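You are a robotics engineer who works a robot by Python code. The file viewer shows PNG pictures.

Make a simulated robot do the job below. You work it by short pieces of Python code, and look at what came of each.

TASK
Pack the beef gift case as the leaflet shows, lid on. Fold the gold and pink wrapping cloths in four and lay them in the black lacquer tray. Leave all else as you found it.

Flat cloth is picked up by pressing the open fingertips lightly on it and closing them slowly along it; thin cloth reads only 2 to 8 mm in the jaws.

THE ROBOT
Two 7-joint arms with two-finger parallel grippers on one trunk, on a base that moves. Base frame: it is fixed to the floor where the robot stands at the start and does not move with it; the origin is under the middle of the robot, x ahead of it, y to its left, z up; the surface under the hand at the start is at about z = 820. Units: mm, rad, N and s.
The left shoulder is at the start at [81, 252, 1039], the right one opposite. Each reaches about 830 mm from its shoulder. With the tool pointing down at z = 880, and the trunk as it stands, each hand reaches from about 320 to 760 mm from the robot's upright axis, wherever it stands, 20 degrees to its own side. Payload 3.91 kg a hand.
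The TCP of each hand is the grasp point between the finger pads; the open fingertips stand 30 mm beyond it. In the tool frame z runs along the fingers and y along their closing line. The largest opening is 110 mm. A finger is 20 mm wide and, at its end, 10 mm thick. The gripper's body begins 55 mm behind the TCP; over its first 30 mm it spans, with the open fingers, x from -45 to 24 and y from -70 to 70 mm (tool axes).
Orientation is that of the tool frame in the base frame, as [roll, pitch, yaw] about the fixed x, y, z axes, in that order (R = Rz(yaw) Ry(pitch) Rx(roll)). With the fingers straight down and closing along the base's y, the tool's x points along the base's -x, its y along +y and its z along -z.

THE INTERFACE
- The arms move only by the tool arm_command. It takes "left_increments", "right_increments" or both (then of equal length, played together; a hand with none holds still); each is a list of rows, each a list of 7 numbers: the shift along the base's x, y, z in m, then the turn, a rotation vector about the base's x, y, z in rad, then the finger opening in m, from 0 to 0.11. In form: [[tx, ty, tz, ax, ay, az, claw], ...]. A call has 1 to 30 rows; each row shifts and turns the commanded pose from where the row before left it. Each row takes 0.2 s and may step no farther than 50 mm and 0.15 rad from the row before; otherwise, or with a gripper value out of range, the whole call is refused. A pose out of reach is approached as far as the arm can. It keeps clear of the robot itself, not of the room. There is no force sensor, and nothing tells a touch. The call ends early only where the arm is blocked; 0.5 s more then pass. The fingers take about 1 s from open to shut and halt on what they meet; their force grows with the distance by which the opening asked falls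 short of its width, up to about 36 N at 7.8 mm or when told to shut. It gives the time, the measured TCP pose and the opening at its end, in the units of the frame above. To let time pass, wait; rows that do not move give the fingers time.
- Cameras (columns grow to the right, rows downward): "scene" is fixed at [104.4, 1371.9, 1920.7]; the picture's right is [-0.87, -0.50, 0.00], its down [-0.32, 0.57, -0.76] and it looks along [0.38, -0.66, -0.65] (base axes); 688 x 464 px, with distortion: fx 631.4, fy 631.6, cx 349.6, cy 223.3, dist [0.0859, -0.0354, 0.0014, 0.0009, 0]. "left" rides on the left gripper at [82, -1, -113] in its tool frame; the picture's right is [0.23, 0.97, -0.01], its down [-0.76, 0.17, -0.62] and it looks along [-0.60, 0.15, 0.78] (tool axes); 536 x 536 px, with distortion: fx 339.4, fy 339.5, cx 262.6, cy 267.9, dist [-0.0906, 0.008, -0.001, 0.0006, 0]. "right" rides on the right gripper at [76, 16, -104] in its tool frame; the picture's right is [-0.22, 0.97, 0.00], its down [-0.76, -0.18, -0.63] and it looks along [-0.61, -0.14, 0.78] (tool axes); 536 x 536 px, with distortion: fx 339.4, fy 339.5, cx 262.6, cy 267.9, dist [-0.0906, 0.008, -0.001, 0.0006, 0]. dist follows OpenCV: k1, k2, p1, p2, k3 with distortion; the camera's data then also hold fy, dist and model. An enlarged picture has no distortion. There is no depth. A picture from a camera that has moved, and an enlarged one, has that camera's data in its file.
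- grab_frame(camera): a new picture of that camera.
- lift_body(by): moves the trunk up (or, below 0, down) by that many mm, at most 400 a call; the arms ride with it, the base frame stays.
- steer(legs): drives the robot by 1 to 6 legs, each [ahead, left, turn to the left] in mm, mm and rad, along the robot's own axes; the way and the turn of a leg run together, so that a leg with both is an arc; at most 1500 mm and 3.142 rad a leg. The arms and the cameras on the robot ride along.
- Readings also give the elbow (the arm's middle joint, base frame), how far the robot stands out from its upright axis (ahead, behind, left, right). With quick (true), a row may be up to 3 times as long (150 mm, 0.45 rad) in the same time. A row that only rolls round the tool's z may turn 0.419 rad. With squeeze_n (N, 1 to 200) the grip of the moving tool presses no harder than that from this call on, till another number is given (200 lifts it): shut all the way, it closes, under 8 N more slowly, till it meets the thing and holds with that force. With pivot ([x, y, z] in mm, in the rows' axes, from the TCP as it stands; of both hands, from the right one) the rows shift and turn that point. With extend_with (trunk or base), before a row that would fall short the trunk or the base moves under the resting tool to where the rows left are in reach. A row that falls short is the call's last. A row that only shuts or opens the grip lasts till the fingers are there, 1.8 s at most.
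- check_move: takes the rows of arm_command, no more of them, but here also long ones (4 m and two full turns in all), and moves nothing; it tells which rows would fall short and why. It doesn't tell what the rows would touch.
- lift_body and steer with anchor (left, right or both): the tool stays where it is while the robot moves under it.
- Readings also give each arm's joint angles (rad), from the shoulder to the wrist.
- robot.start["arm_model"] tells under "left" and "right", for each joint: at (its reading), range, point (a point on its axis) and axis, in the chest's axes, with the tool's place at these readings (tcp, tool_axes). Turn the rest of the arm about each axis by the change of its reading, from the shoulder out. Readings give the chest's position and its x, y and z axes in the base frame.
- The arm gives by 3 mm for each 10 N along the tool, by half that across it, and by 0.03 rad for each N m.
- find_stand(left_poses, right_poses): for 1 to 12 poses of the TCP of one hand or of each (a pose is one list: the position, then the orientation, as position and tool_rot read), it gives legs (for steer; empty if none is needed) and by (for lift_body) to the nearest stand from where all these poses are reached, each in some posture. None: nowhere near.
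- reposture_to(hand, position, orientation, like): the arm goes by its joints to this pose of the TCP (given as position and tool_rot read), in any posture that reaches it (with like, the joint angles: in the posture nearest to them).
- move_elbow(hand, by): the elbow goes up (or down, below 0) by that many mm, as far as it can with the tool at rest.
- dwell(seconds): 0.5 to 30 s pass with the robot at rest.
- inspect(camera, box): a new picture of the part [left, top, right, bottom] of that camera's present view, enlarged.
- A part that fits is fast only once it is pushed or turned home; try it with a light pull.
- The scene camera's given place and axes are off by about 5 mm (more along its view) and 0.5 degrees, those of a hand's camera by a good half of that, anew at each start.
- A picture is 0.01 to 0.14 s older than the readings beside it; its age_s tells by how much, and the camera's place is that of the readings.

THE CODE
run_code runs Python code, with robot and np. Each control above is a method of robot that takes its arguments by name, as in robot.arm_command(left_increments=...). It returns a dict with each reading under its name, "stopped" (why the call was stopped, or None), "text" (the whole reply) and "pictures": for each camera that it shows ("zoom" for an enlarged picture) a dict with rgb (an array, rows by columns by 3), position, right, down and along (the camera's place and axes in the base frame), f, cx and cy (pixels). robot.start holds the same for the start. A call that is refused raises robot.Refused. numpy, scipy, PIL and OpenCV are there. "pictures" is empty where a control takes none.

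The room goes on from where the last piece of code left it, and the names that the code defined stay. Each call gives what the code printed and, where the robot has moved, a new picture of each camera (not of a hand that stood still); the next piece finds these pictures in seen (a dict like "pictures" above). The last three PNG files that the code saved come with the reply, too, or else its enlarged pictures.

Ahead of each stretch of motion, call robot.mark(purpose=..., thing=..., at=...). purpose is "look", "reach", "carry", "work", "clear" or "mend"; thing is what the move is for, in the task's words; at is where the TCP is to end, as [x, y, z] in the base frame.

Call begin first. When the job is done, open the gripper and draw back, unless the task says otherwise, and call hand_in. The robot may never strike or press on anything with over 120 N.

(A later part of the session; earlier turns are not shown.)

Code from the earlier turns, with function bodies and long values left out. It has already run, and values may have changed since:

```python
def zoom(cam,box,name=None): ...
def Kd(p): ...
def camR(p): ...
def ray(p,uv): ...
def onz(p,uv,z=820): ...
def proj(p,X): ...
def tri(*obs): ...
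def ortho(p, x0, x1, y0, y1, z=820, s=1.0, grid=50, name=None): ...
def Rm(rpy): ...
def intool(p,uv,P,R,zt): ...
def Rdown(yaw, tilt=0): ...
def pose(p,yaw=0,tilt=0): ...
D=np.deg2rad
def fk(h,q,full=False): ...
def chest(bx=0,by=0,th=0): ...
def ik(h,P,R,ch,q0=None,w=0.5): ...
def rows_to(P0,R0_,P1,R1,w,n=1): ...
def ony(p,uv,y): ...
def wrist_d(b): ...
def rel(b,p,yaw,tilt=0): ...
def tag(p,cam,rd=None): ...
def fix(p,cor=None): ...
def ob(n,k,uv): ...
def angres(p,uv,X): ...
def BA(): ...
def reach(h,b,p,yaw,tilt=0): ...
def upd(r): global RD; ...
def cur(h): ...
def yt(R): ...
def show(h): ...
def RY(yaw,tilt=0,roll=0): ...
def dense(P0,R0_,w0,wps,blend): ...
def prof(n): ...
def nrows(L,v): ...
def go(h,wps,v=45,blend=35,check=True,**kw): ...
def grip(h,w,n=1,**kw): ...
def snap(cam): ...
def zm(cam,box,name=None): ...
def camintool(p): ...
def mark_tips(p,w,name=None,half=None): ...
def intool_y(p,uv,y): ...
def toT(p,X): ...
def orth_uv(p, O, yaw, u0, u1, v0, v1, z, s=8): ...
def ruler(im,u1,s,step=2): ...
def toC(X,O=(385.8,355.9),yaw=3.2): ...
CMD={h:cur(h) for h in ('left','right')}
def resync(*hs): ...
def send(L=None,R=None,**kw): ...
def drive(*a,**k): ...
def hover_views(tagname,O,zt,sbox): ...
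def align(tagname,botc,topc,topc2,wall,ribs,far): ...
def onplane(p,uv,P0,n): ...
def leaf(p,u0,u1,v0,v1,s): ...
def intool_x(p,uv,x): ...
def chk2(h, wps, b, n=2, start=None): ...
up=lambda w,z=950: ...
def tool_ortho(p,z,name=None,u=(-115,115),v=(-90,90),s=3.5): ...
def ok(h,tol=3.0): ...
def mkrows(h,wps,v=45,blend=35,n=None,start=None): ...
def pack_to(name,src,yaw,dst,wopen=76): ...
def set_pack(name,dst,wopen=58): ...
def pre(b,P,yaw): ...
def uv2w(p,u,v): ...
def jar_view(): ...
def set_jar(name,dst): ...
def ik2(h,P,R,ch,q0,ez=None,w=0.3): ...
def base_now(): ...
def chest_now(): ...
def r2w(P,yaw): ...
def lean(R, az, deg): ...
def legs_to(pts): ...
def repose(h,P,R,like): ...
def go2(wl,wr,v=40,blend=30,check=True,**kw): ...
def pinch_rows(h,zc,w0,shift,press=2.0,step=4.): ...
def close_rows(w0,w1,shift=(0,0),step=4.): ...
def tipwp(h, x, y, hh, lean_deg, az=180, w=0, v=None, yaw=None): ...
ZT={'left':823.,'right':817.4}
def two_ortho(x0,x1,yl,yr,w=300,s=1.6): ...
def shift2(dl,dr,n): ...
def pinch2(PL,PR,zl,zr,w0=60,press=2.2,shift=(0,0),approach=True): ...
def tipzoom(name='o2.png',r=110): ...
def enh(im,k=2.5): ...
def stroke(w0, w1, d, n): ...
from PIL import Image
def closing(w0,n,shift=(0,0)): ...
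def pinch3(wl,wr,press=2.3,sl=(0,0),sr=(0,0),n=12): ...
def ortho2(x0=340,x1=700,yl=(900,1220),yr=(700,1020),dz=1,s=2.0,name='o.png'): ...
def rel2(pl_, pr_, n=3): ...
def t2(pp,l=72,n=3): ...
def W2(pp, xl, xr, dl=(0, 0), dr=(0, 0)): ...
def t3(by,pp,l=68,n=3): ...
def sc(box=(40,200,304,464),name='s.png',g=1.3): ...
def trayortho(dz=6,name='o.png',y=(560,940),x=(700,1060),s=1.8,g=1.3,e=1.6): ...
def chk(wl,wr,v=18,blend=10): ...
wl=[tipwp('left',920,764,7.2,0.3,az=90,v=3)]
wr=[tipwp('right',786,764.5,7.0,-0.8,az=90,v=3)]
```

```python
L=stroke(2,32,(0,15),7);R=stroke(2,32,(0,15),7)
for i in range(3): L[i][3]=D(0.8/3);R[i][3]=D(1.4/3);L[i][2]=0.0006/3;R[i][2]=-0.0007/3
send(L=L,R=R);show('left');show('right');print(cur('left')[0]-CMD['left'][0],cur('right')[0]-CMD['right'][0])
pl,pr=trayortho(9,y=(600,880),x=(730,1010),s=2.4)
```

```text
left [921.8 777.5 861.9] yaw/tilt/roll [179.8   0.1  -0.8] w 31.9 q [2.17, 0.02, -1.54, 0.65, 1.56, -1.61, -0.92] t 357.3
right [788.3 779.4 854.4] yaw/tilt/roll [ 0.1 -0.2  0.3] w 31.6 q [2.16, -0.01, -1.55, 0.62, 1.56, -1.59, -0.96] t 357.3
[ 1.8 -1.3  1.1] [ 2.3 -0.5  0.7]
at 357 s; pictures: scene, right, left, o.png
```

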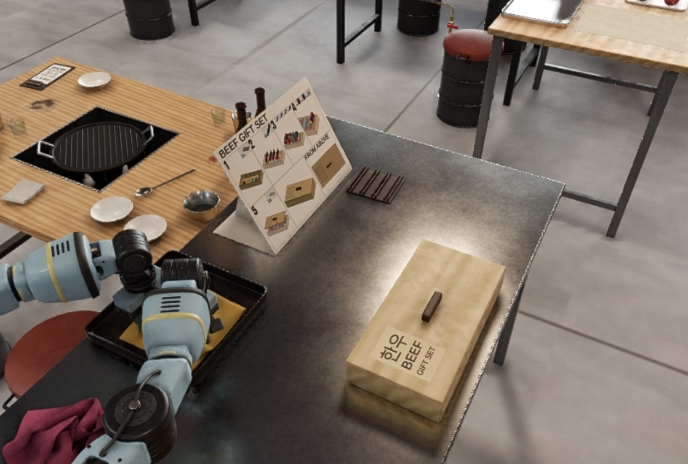

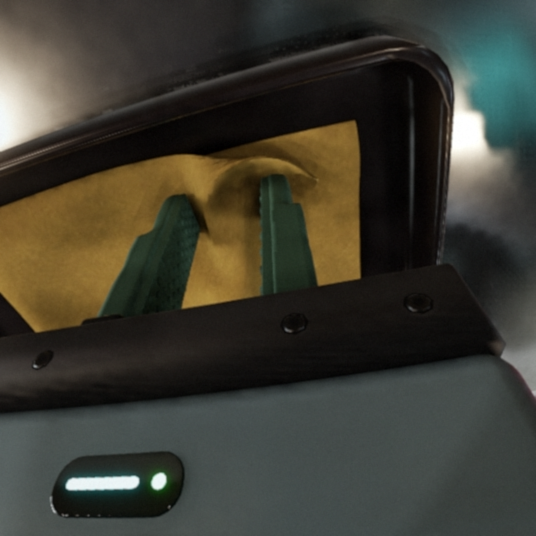

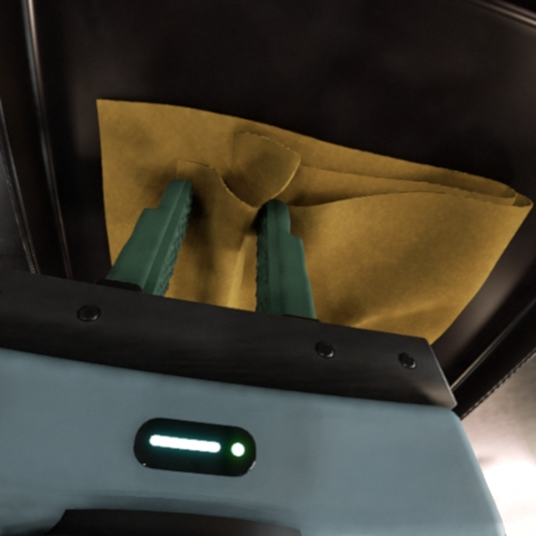

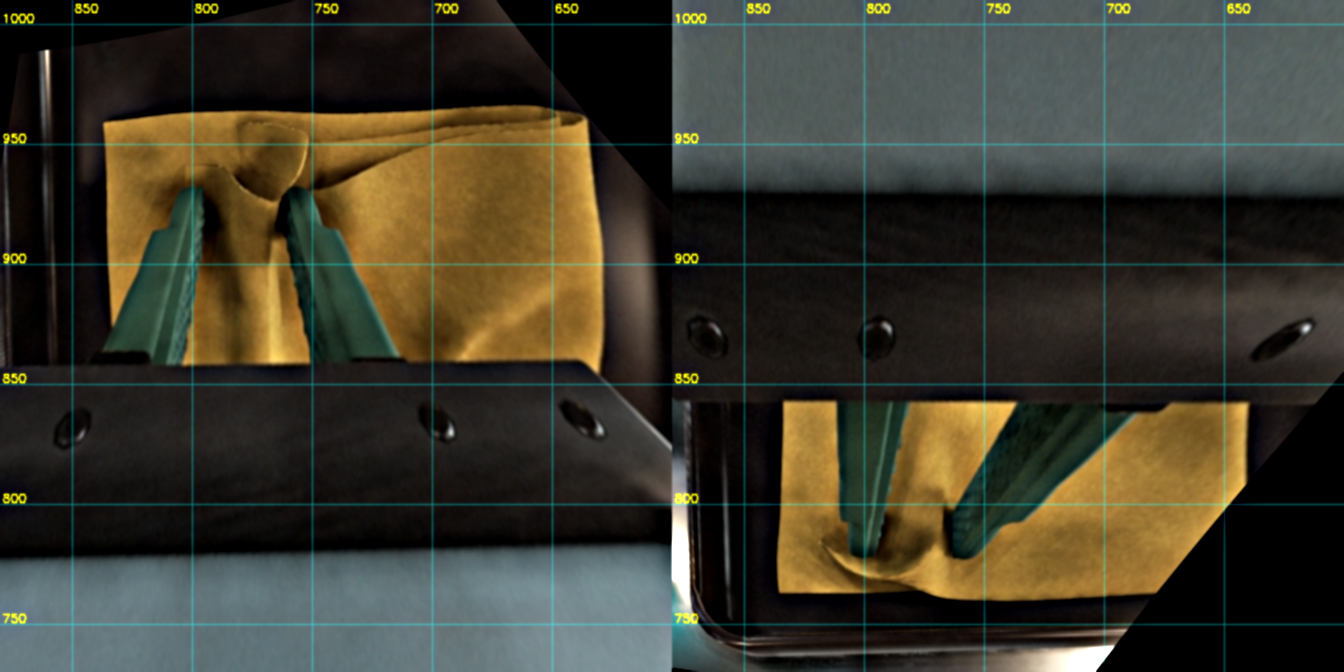

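```python
L=stroke(32,60,(0,14),7);R=stroke(32,54,(0,11),7)
L[0][2]=-0.0007;R[0][2]=-0.0009
send(L=L,R=R);show('left');show('right');print(cur('left')[0]-CMD['left'][0],cur('right')[0]-CMD['right'][0])
pl,pr=trayortho(9,y=(600,880),x=(730,1010),s=2.4)
```

```text
left [921.6 791.7 861.3] yaw/tilt/roll [179.8  -0.3  -0.8] w 60.2 q [2.18, 0.08, -1.57, 0.8, 1.59, -1.6, -0.83] t 359.4
right [787.2 790.9 853.6] yaw/tilt/roll [ 0.  -0.   0.5] w 54.3 q [2.17, 0.05, -1.59, 0.75, 1.6, -1.58, -0.89] t 359.4
[ 1.6 -1.1  1.2] [ 1.2 -0.   0.8]
at 359 s; pictures: scene, right, left, o.png
```

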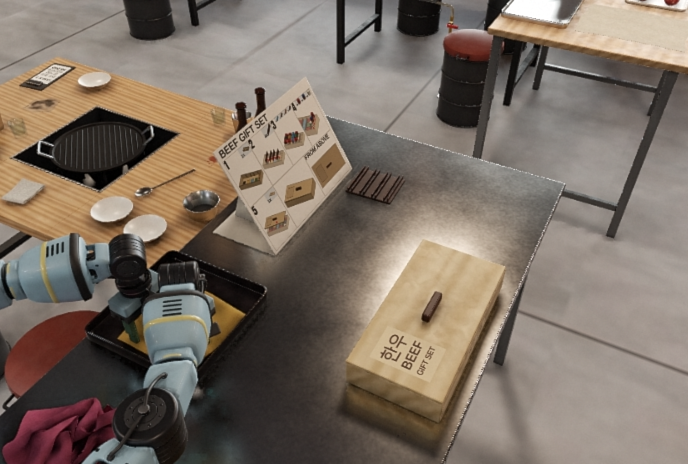

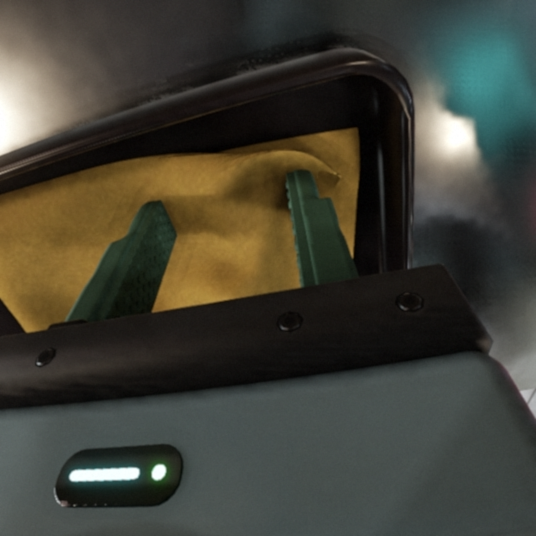

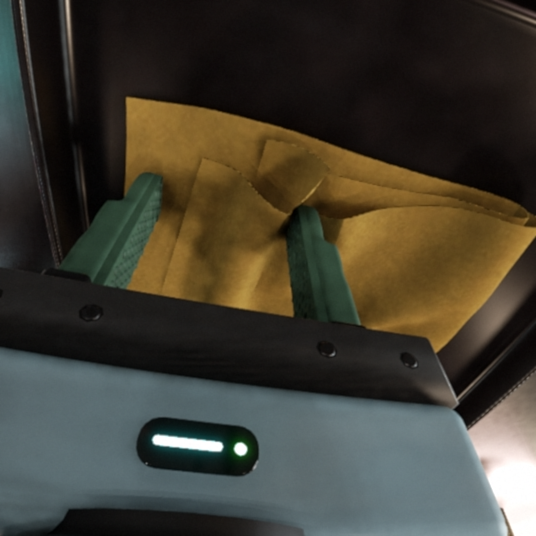

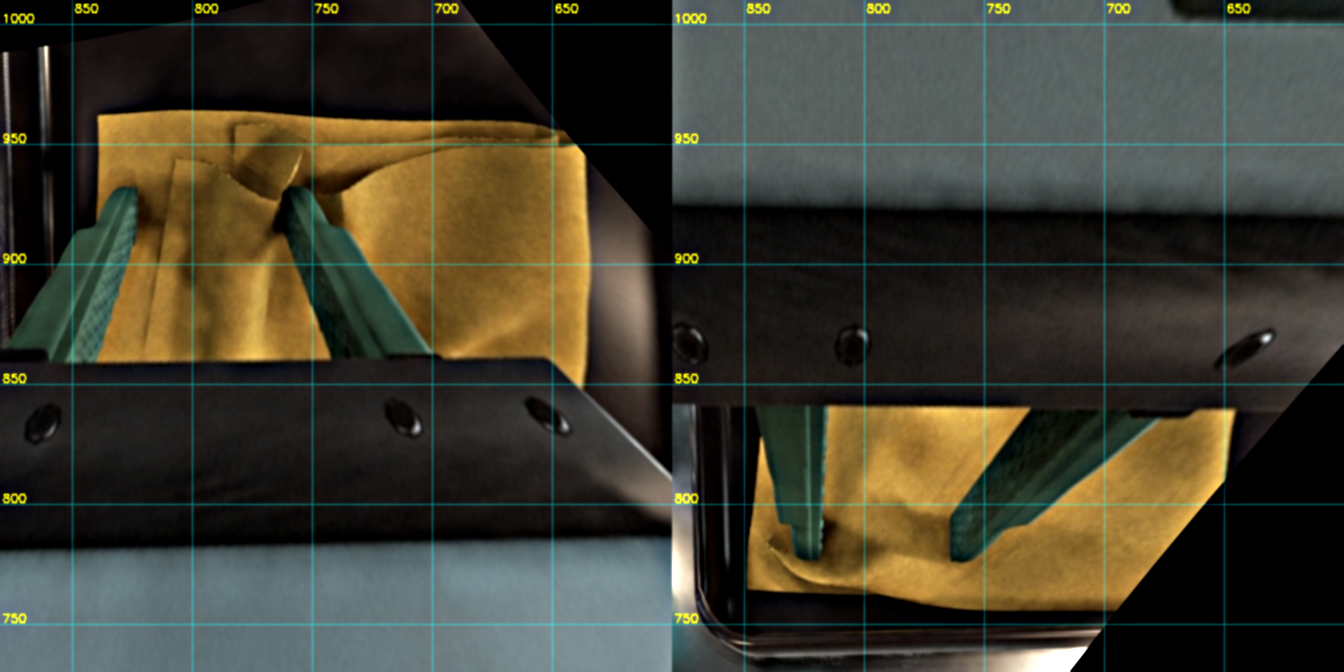

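```python
za=zm('left',[170,110,370,310])
Image.fromarray(np.clip(np.hstack([za['rgb'],enh(za['rgb'],3)]).astype('f')*1.4,0,255).astype('uint8')).save('o.png')
```

```text
at 359 s; pictures: o.png
```

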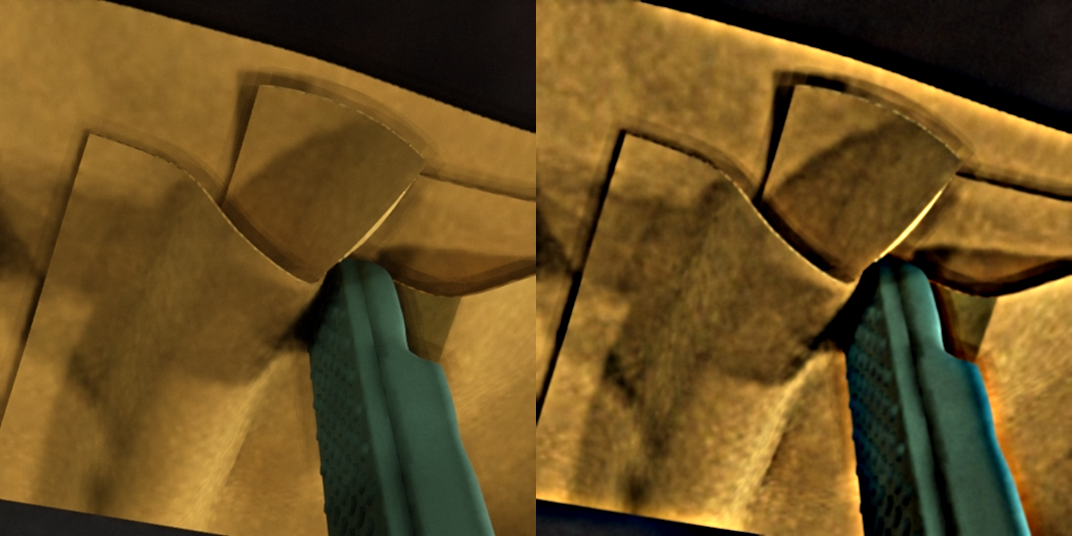

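```python
robot.mark(purpose='mend',thing='gold cloth',at=[950,776,860])
print(robot.check_move(left_increments=mkrows('left',[([921,791,885],None,60),([949,753,885],RY(180),38),([949,753,860],RY(180),38)],15,0))['text'])
```

```text
every row is in reach
at 359 s; pictures: scene
```

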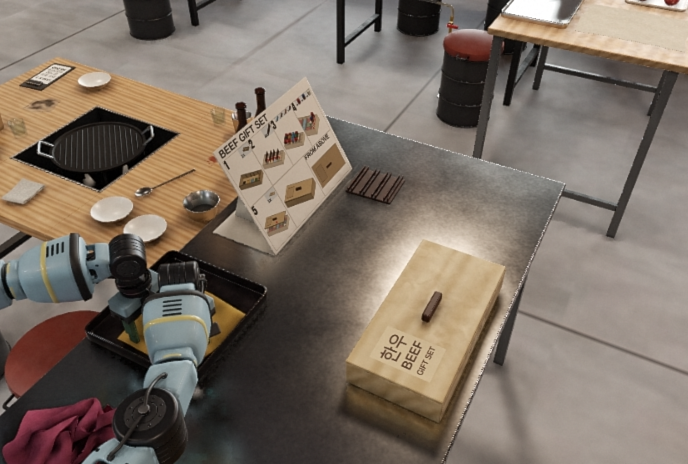

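```python
go('left',[([921,791,886],None,60,14),([948,754,886],RY(180),40,16)],blend=8)
pl=snap('left');Image.fromarray(np.clip(enh(ortho(fix(pl),890,990,700,850,ZT['left']+9,5,10),2).astype('f')*1.4,0,255).astype('uint8')).save('o.png')
```

```text
left [949.8 753.2 886.5] yaw/tilt/roll [179.9   0.2  -0.2] w 40.0 q [2.22, -0.05, -1.55, 0.39, 1.58, -1.63, -1.11] t 360.7
at 361 s; pictures: scene, left, o.png
```

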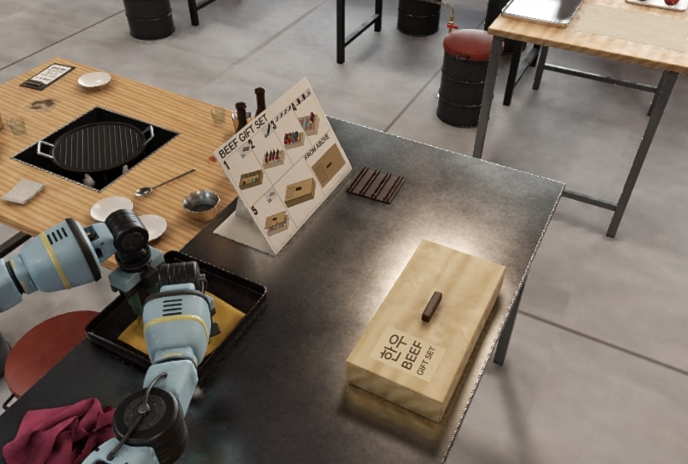

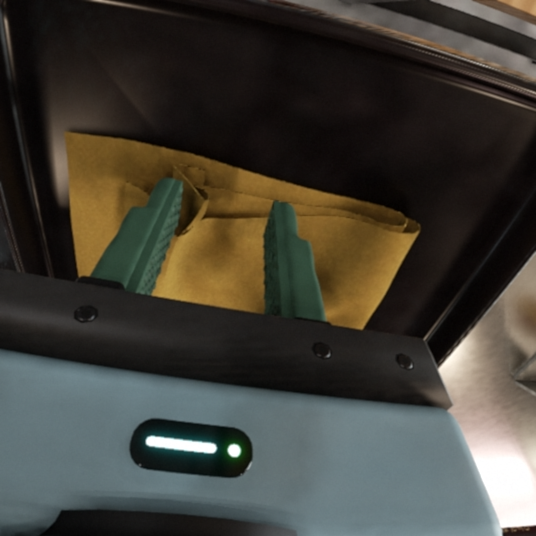

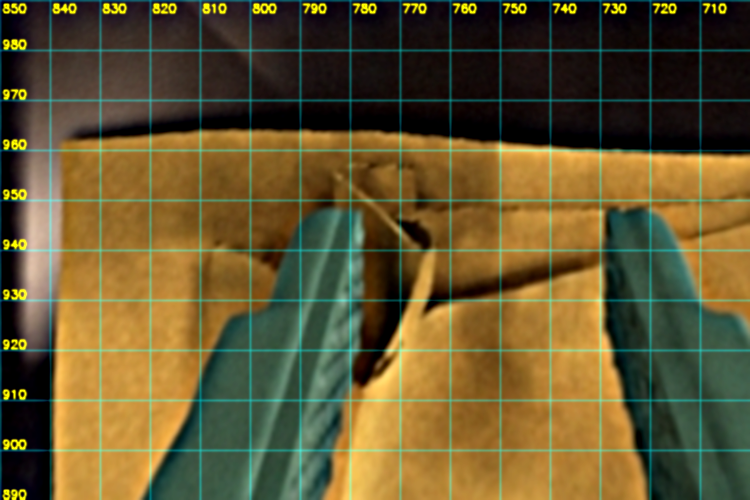

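```python
go('left',[([945,754,872],RY(180),40,7),([945,754,858.3],RY(180),40,4)],blend=0)
print(cur('left')[0]-CMD['left'][0])
za=zm('left',[130,110,330,310])
Image.fromarray(np.clip(np.hstack([za['rgb'],enh(za['rgb'],3)]).astype('f')*1.4,0,255).astype('uint8')).save('o.png')
```

```text
left [947.3 752.9 861.4] yaw/tilt/roll [180.    0.1   0. ] w 40.0 q [2.17, -0.06, -1.54, 0.39, 1.56, -1.59, -1.1] t 362.1
[ 2.3 -1.1  3.1]
at 362 s; pictures: scene, left, o.png
```

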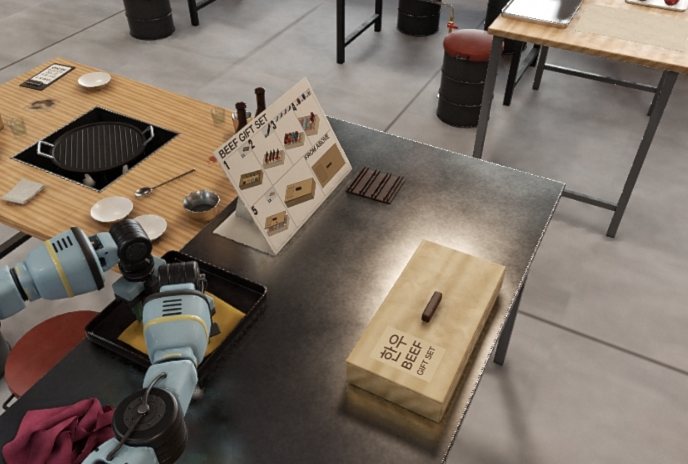

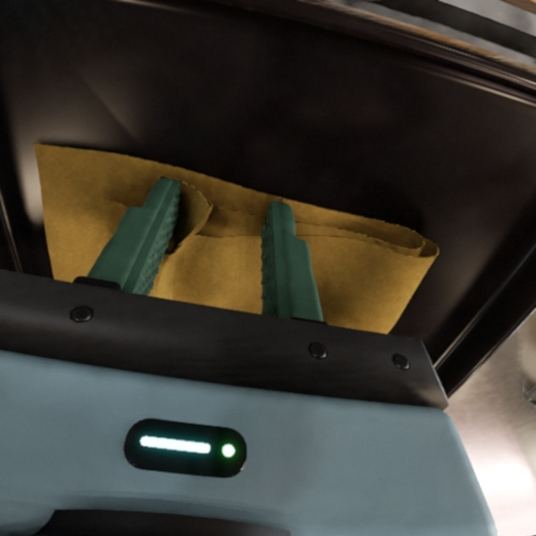

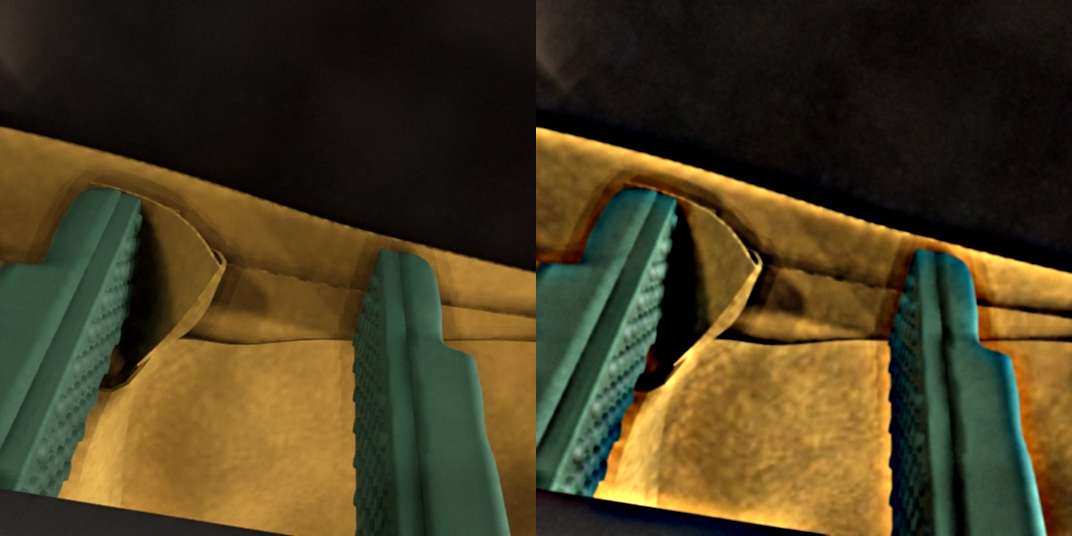

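```python
L=stroke(40,84,(0,22),10);R=[[0,0,0,0,0,0,0.054] for i in range(10)];R[0][2]=-0.001
send(L=L,R=R);show('left');show('right');print(cur('left')[0]-CMD['left'][0],cur('right')[0]-CMD['right'][0])
pl,pr=trayortho(9,y=(600,880),x=(730,1010),s=2.4)
```

```text
left [947.1 775.1 861.2] yaw/tilt/roll [-179.8    0.2    0. ] w 83.2 q [2.19, 0.1, -1.6, 0.75, 1.61, -1.58, -0.9] t 364.5
right [787.7 790.6 853.1] yaw/tilt/roll [-0.   0.1  0.7] w 54.3 q [2.17, 0.05, -1.59, 0.74, 1.6, -1.58, -0.9] t 364.5
[ 2.1 -0.9  2.9] [ 1.7 -0.3  1.3]
at 365 s; pictures: scene, left, o.png
```

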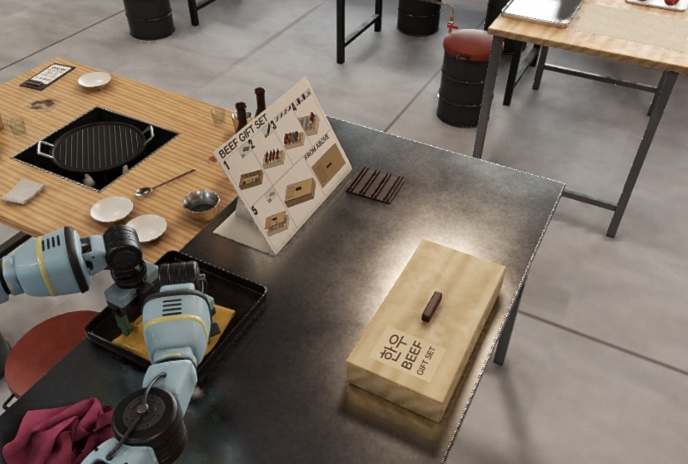

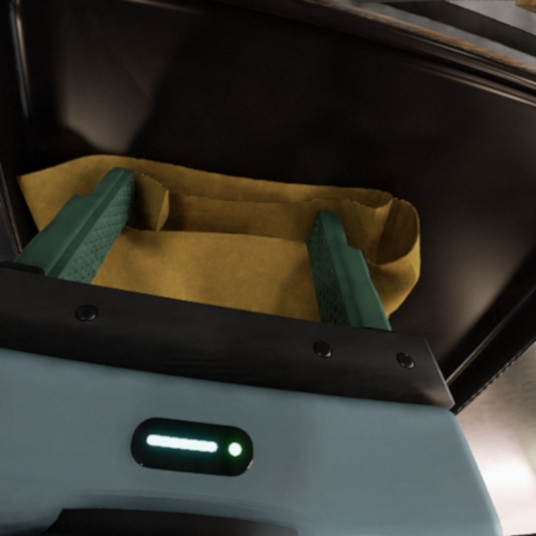

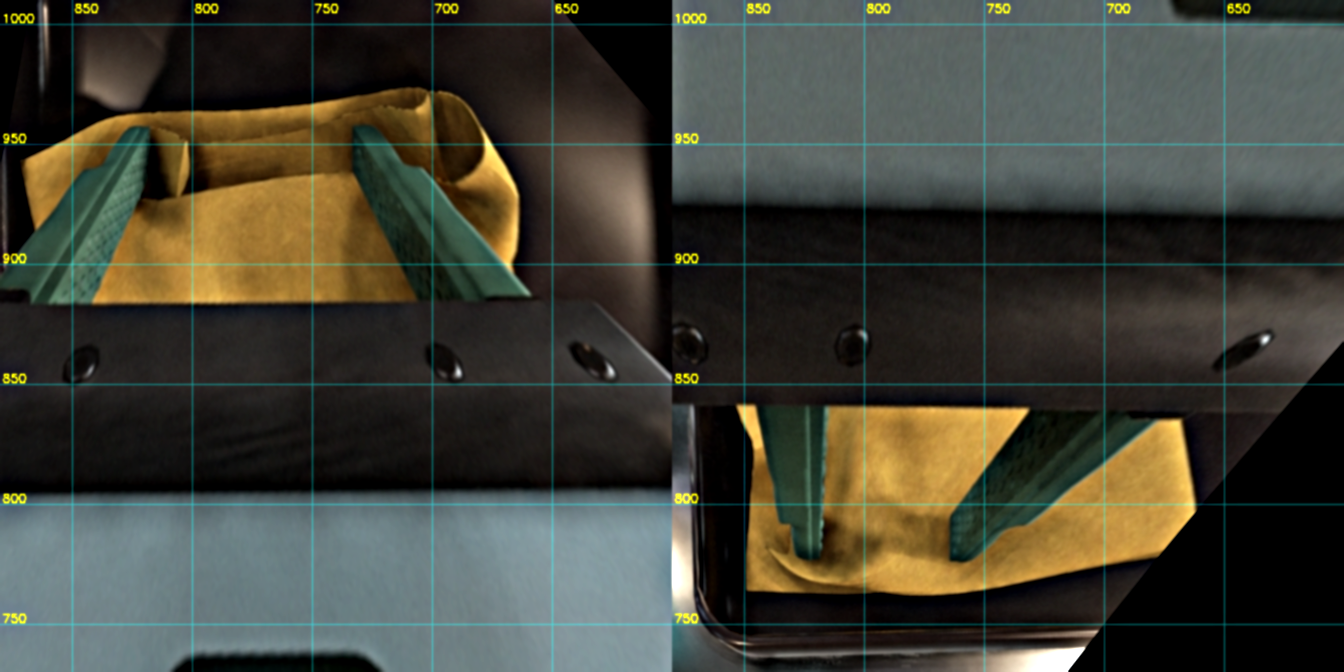

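```python
za=zm('left',[0,60,270,330]);zb=zm('left',[200,90,470,360])
Image.fromarray(np.clip(enh(np.hstack([za['rgb'],zb['rgb']]),2).astype('f')*1.5,0,255).astype('uint8')).save('o.png')
a=ortho(fix(za),880,1000,745,885,ZT['left']+9,5,10);b=ortho(fix(zb),880,1000,640,780,ZT['left']+9,5,10)
Image.fromarray(np.clip(enh(np.hstack([a,b]),2).astype('f')*1.5,0,255).astype('uint8')).save('o2.png')
sc((90,270,260,400),g=1.5)
```

```text
at 365 s; pictures: o.png, o2.png, s.png
```

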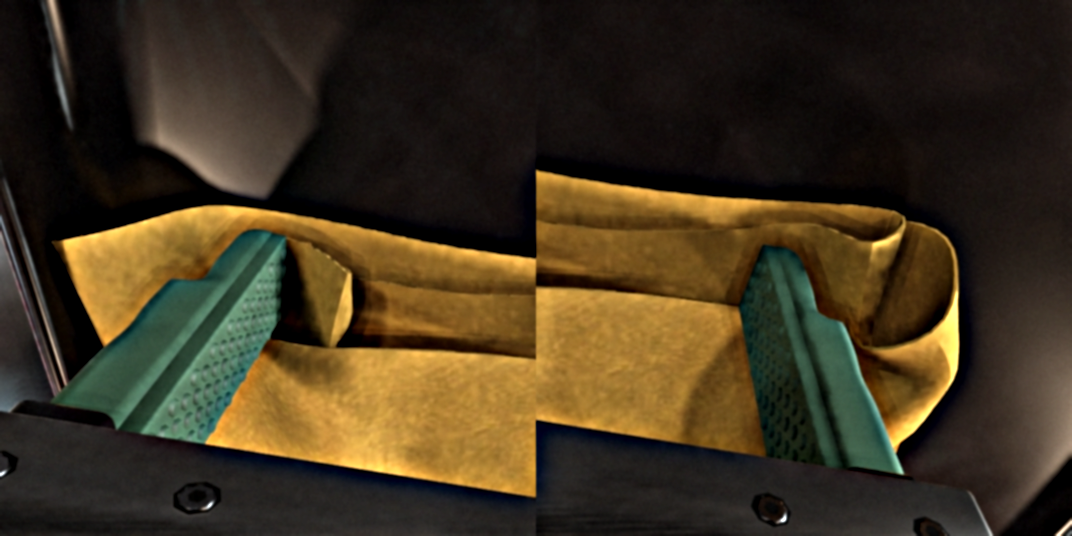

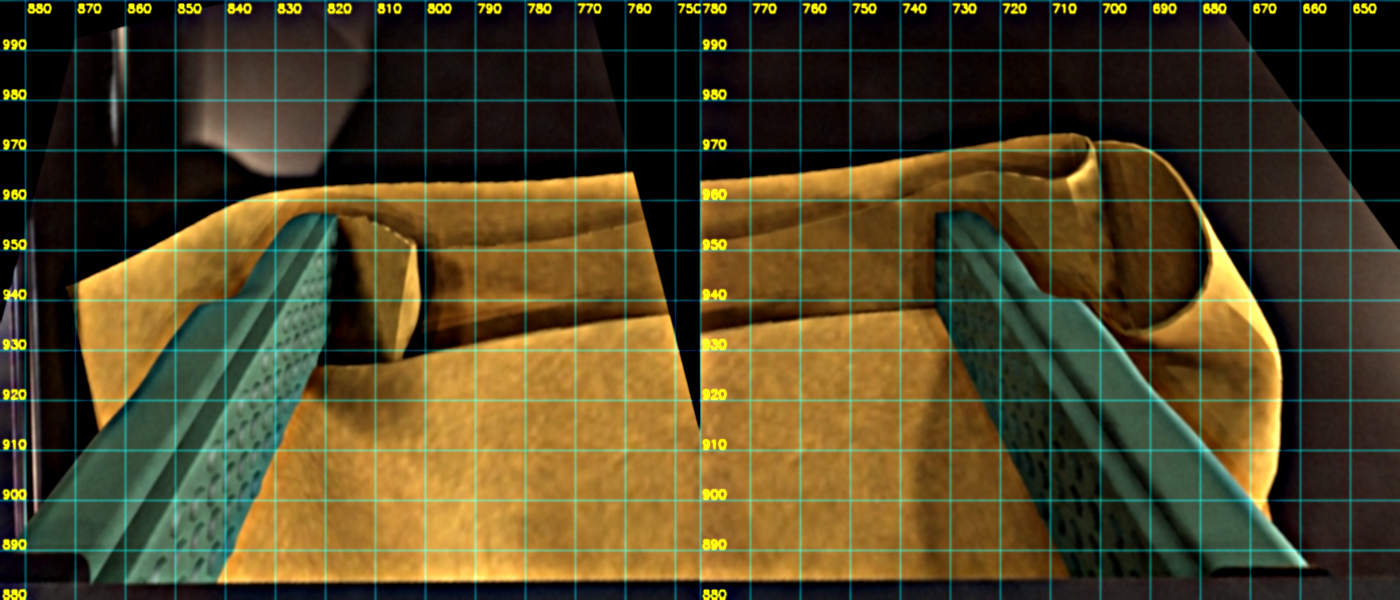

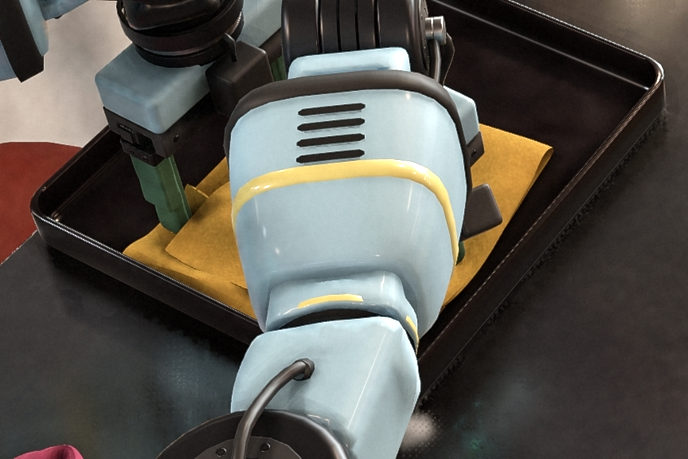

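```python
go('left',[([945,776,872],None,84,8),([950,776,905],None,70,18)],blend=0)
def tray1(h='left',name='o.png',x=(820,1010),y=(620,890),s=4,dz=9,grid=10):
    p=snap(h);Image.fromarray(np.clip(enh(ortho(fix(p),*x,*y,ZT[h]+dz,s,grid),2).astype('f')*1.4,0,255).astype('uint8')).save(name);return p
tray1(grid=20);sc((90,270,260,400),g=1.5)
```

```text
left [951.6 775.  905.2] yaw/tilt/roll [-179.9    0.2   -0.1] w 69.7 q [2.25, 0.11, -1.56, 0.74, 1.62, -1.65, -0.92] t 365.8
at 366 s; pictures: scene, left, o.png, s.png
```

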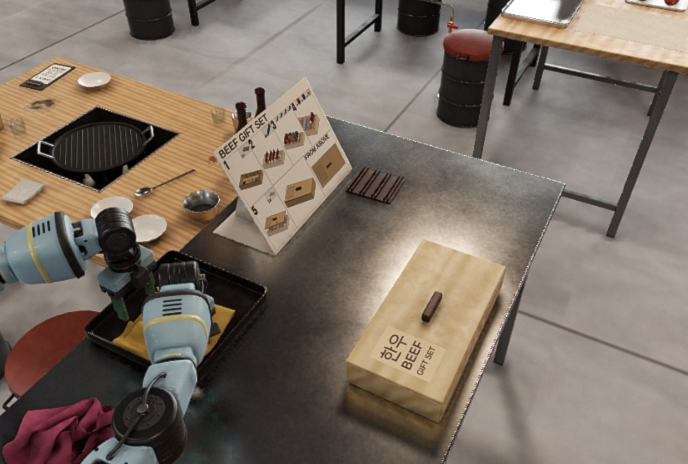

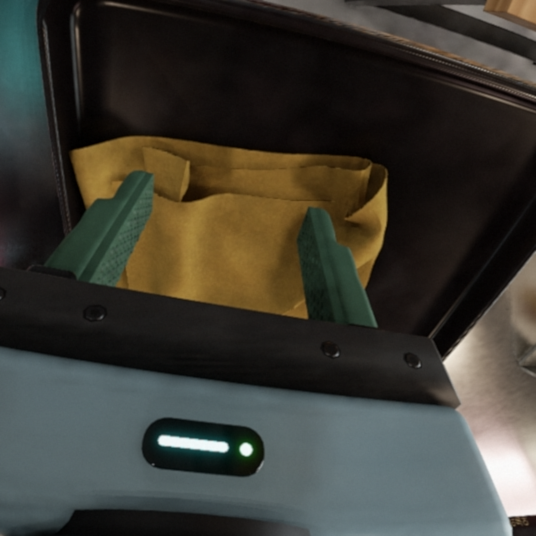

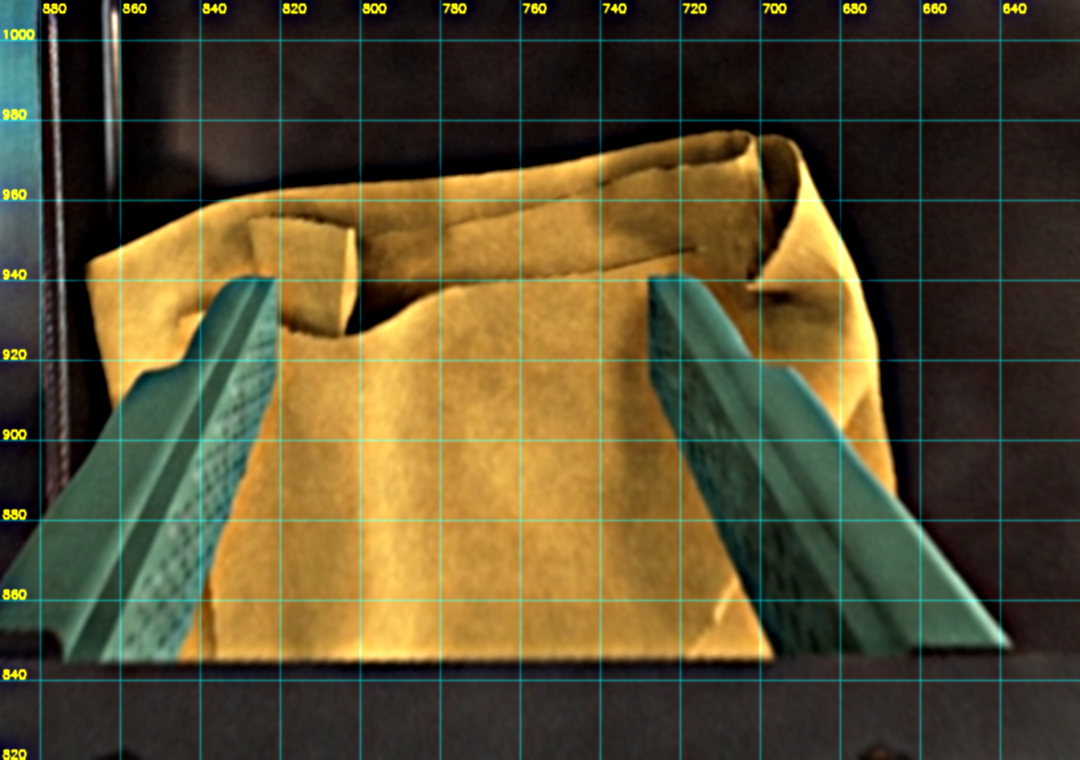

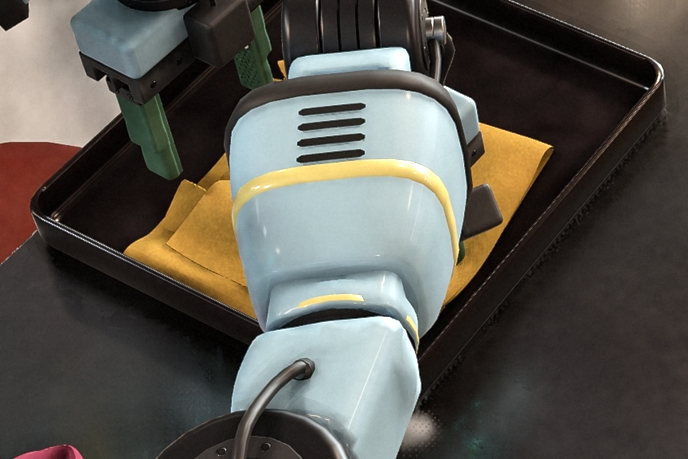

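```python
def twofinger(h,N,F,hF,dh,v=None,press=0,off=(-2,1),base=180):
    # N, F: centres of the two fingertips; hF: height of F over ZT; N stands dh higher
    N=np.array(N,float)+off;F=np.array(F,float)+off;u=F-N;d=np.linalg.norm(u);psi=np.rad2deg(np.arctan2(u[0],-u[1]));c=(N+F)/2
    return tipwp(h,c[0],c[1],hF+dh/2-press,np.rad2deg(np.arctan2(dh,d)),az=90+psi,w=d-10,v=v,yaw=base+psi)
N=(936,811)
wps=[twofinger('left',N,(965,772),28,4.5,v=14),twofinger('left',N,(965,772),13,4.5,v=7),twofinger('left',N,(965,772),6.6,4.5,v=3,press=2.6)]
end=[twofinger('left',N,(965,732),6.6,4.5,v=4,press=2.6)]
print(robot.check_move(left_increments=mkrows('left',wps+end,14,0))['text'][:300])
robot.mark(purpose='mend',thing='gold cloth',at=wps[-1][0].tolist())
go('left',wps,v=14,blend=0);print(cur('left')[0]-CMD['left'][0])
tray1(grid=20)
```

```text
Traceback (most recent call last):
  File "code173", line 9, in <module>
    print(robot.check_move(left_increments=mkrows('left',wps+end,14,0))['text'][:300])
          ~~~~~~~~~~~~~~~~^^^^^^^^^^^^^^^^^^^^^^^^^^^^^^^^^^^^^^^^^^^^^
Refused: the rows must be a list of 1 to 30 entries
at 366 s; pictures: none, as the robot has not moved
```

```python
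print(robot.check_move(left_increments=mkrows('left',[w[:3] for w in wps+end],30,0))['text'][:300])
robot.mark(purpose='mend',thing='gold cloth',at=wps[-1][0].tolist())
go('left',wps,v=14,blend=0);print(cur('left')[0]-CMD['left'][0])
tray1(grid=20)
```

```text
every row is in reach
left [951.7 789.6 861.9] yaw/tilt/roll [-143.2    0.1   -5.2] w 38.9 q [2.17, 0.15, -1.55, 0.8, 1.65, -1.62, -0.26] t 370.2
[ 1.5 -0.7  2.8]
at 370 s; pictures: scene, left, o.png
```

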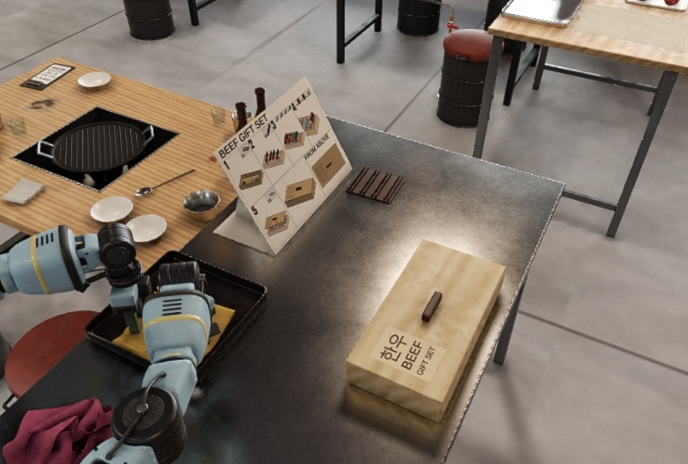

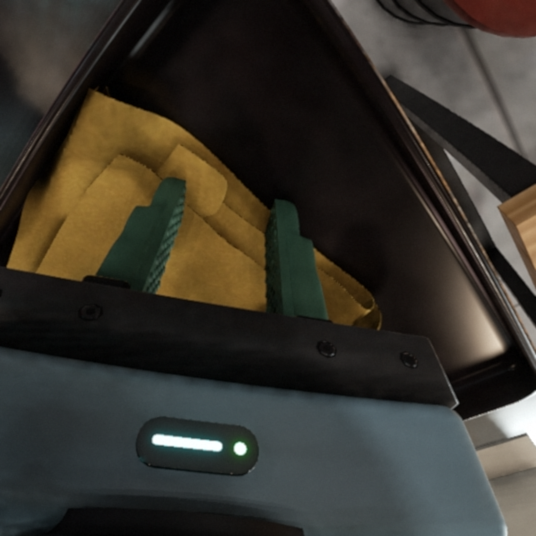

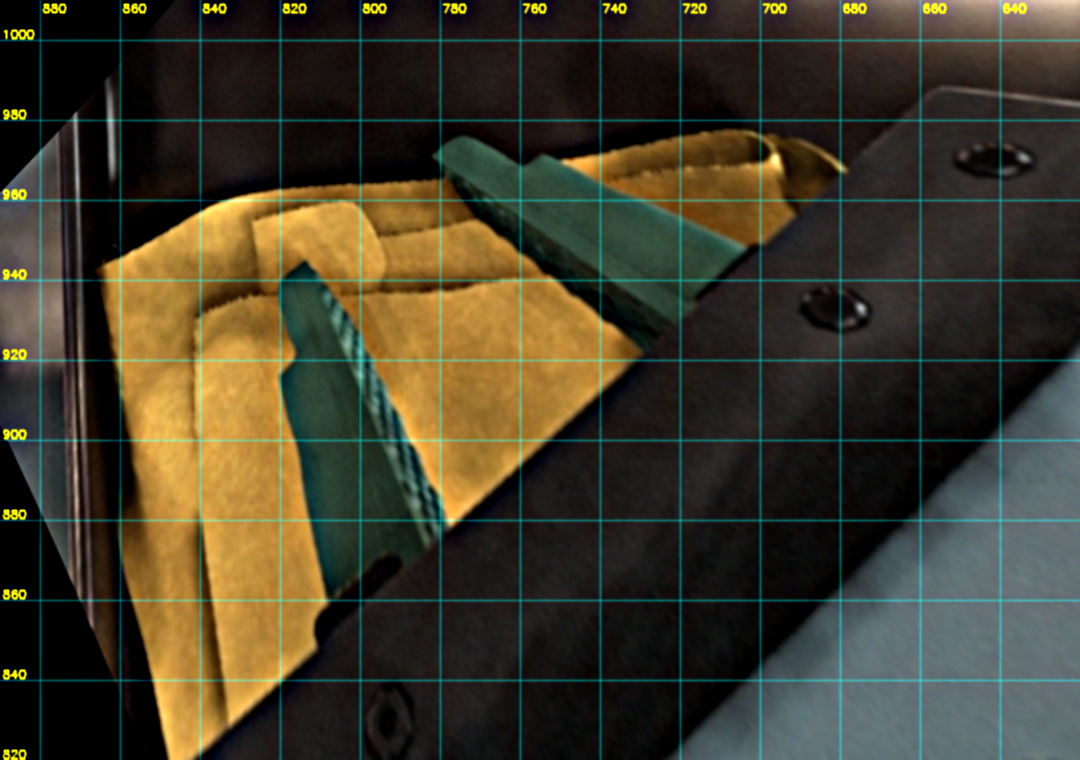

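```python
go('left',[twofinger('left',N,(965,756),6.6,4.5,v=2.5,press=2.6)],v=2.5,blend=0);print(cur('left')[0]-CMD['left'][0])
tray1(grid=20)
```

```text
left [951.9 780.9 861.7] yaw/tilt/roll [-151.9   -0.    -3.8] w 52.1 q [2.17, 0.11, -1.55, 0.71, 1.62, -1.62, -0.45] t 375.0
[ 2.4 -1.7  2.5]
at 375 s; pictures: scene, left, o.png
```

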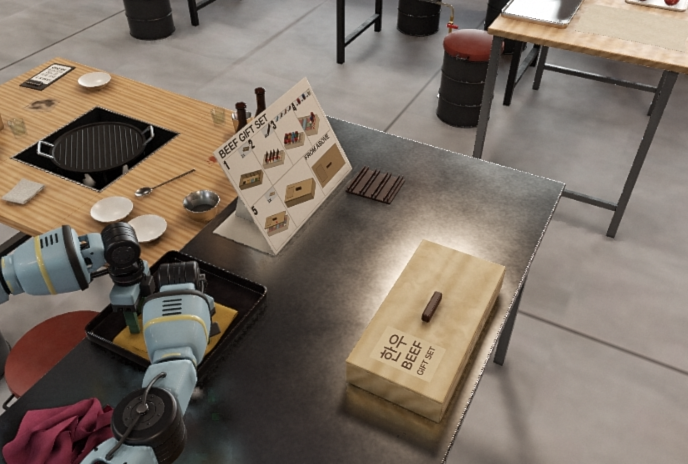

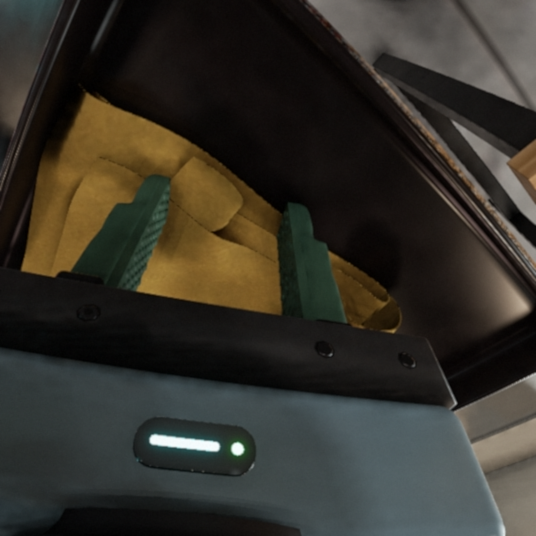

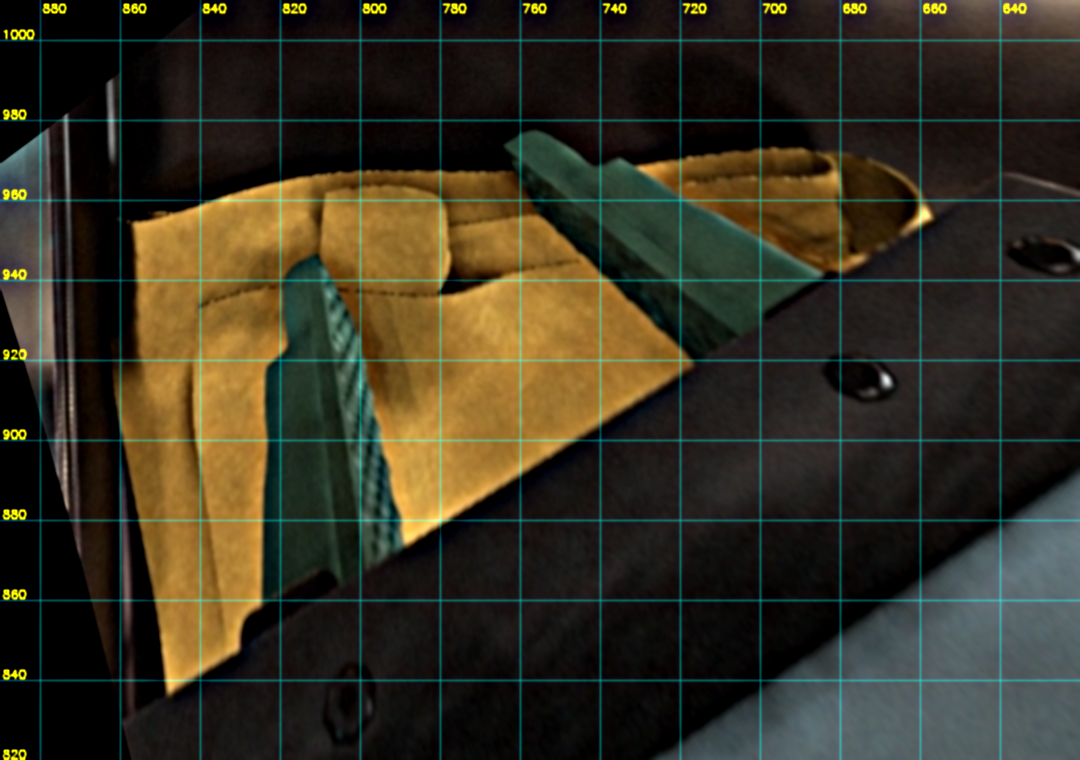

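```python
go('left',[twofinger('left',N,(964,735),6.6,4.5,v=3,press=2.6)],v=3,blend=0);print(cur('left')[0]-CMD['left'][0])
tray1(grid=20)
```

```text
left [950.5 769.3 861.8] yaw/tilt/roll [-159.6   -0.    -2.9] w 70.6 q [2.17, 0.04, -1.55, 0.58, 1.6, -1.62, -0.65] t 378.7
[ 1.9 -3.1  2.6]
at 379 s; pictures: scene, left, o.png
```

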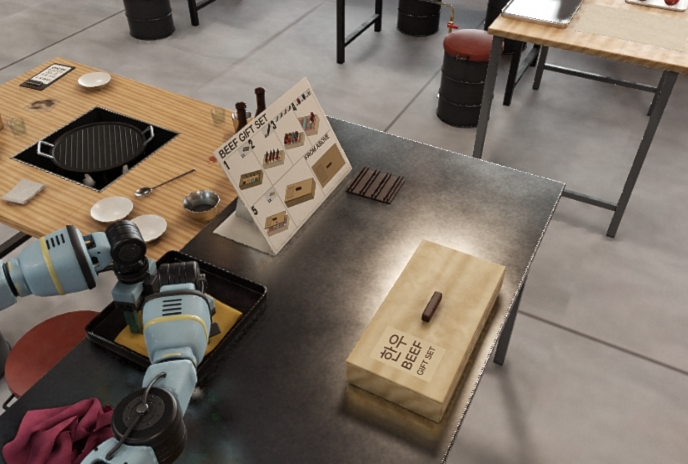

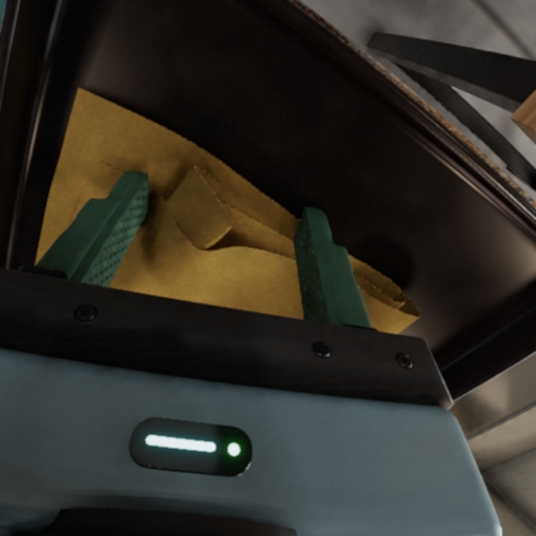

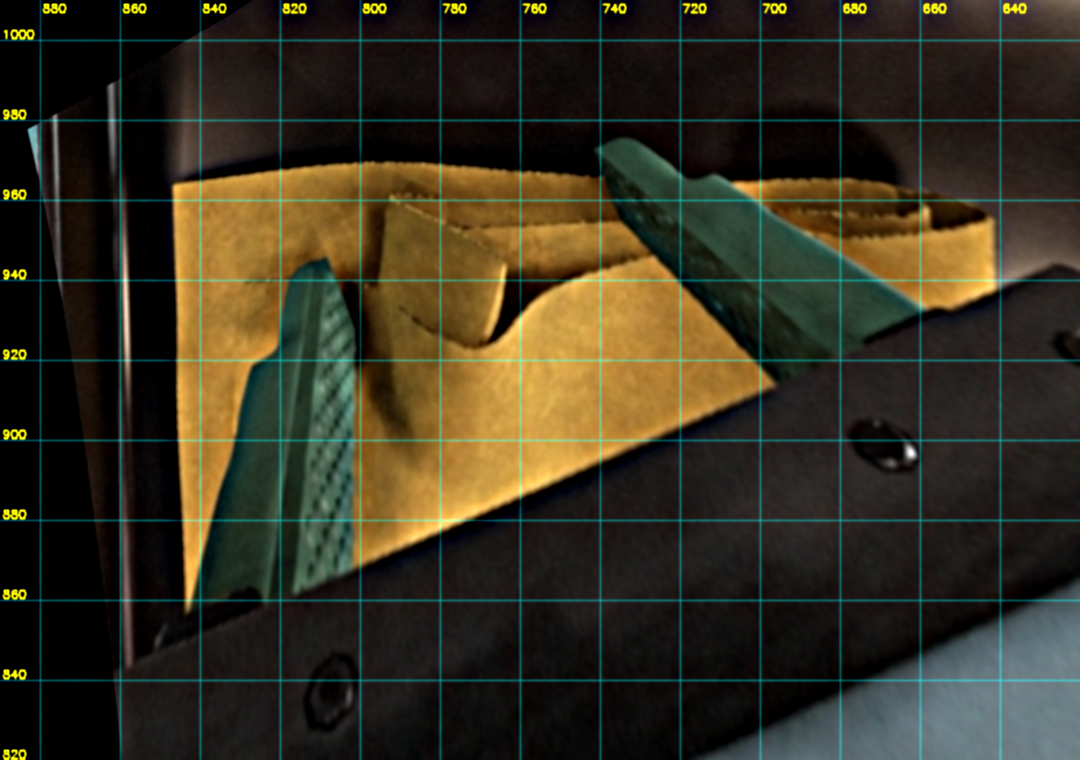

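```python
F=(966,746)
wps=[twofinger('left',N,(964,738),26,4.5,v=12),twofinger('left',(949,786),F,26,1.5,v=12),twofinger('left',(949,786),F,12,1.5,v=7),twofinger('left',(949,786),F,6.6,1.5,v=3,press=2.8)]
robot.mark(purpose='mend',thing='gold cloth',at=wps[-1][0].tolist())
go('left',wps,v=12,blend=0);print(cur('left')[0]-CMD['left'][0])
tray1(grid=20)
```

```text
left [957.6 764.1 861.2] yaw/tilt/roll [-157.3   -0.    -1.9] w 33.3 q [2.16, 0.04, -1.53, 0.57, 1.57, -1.62, -0.63] t 380.5
[ 1.7 -1.9  3.7]
at 381 s; pictures: scene, left, o.png
```

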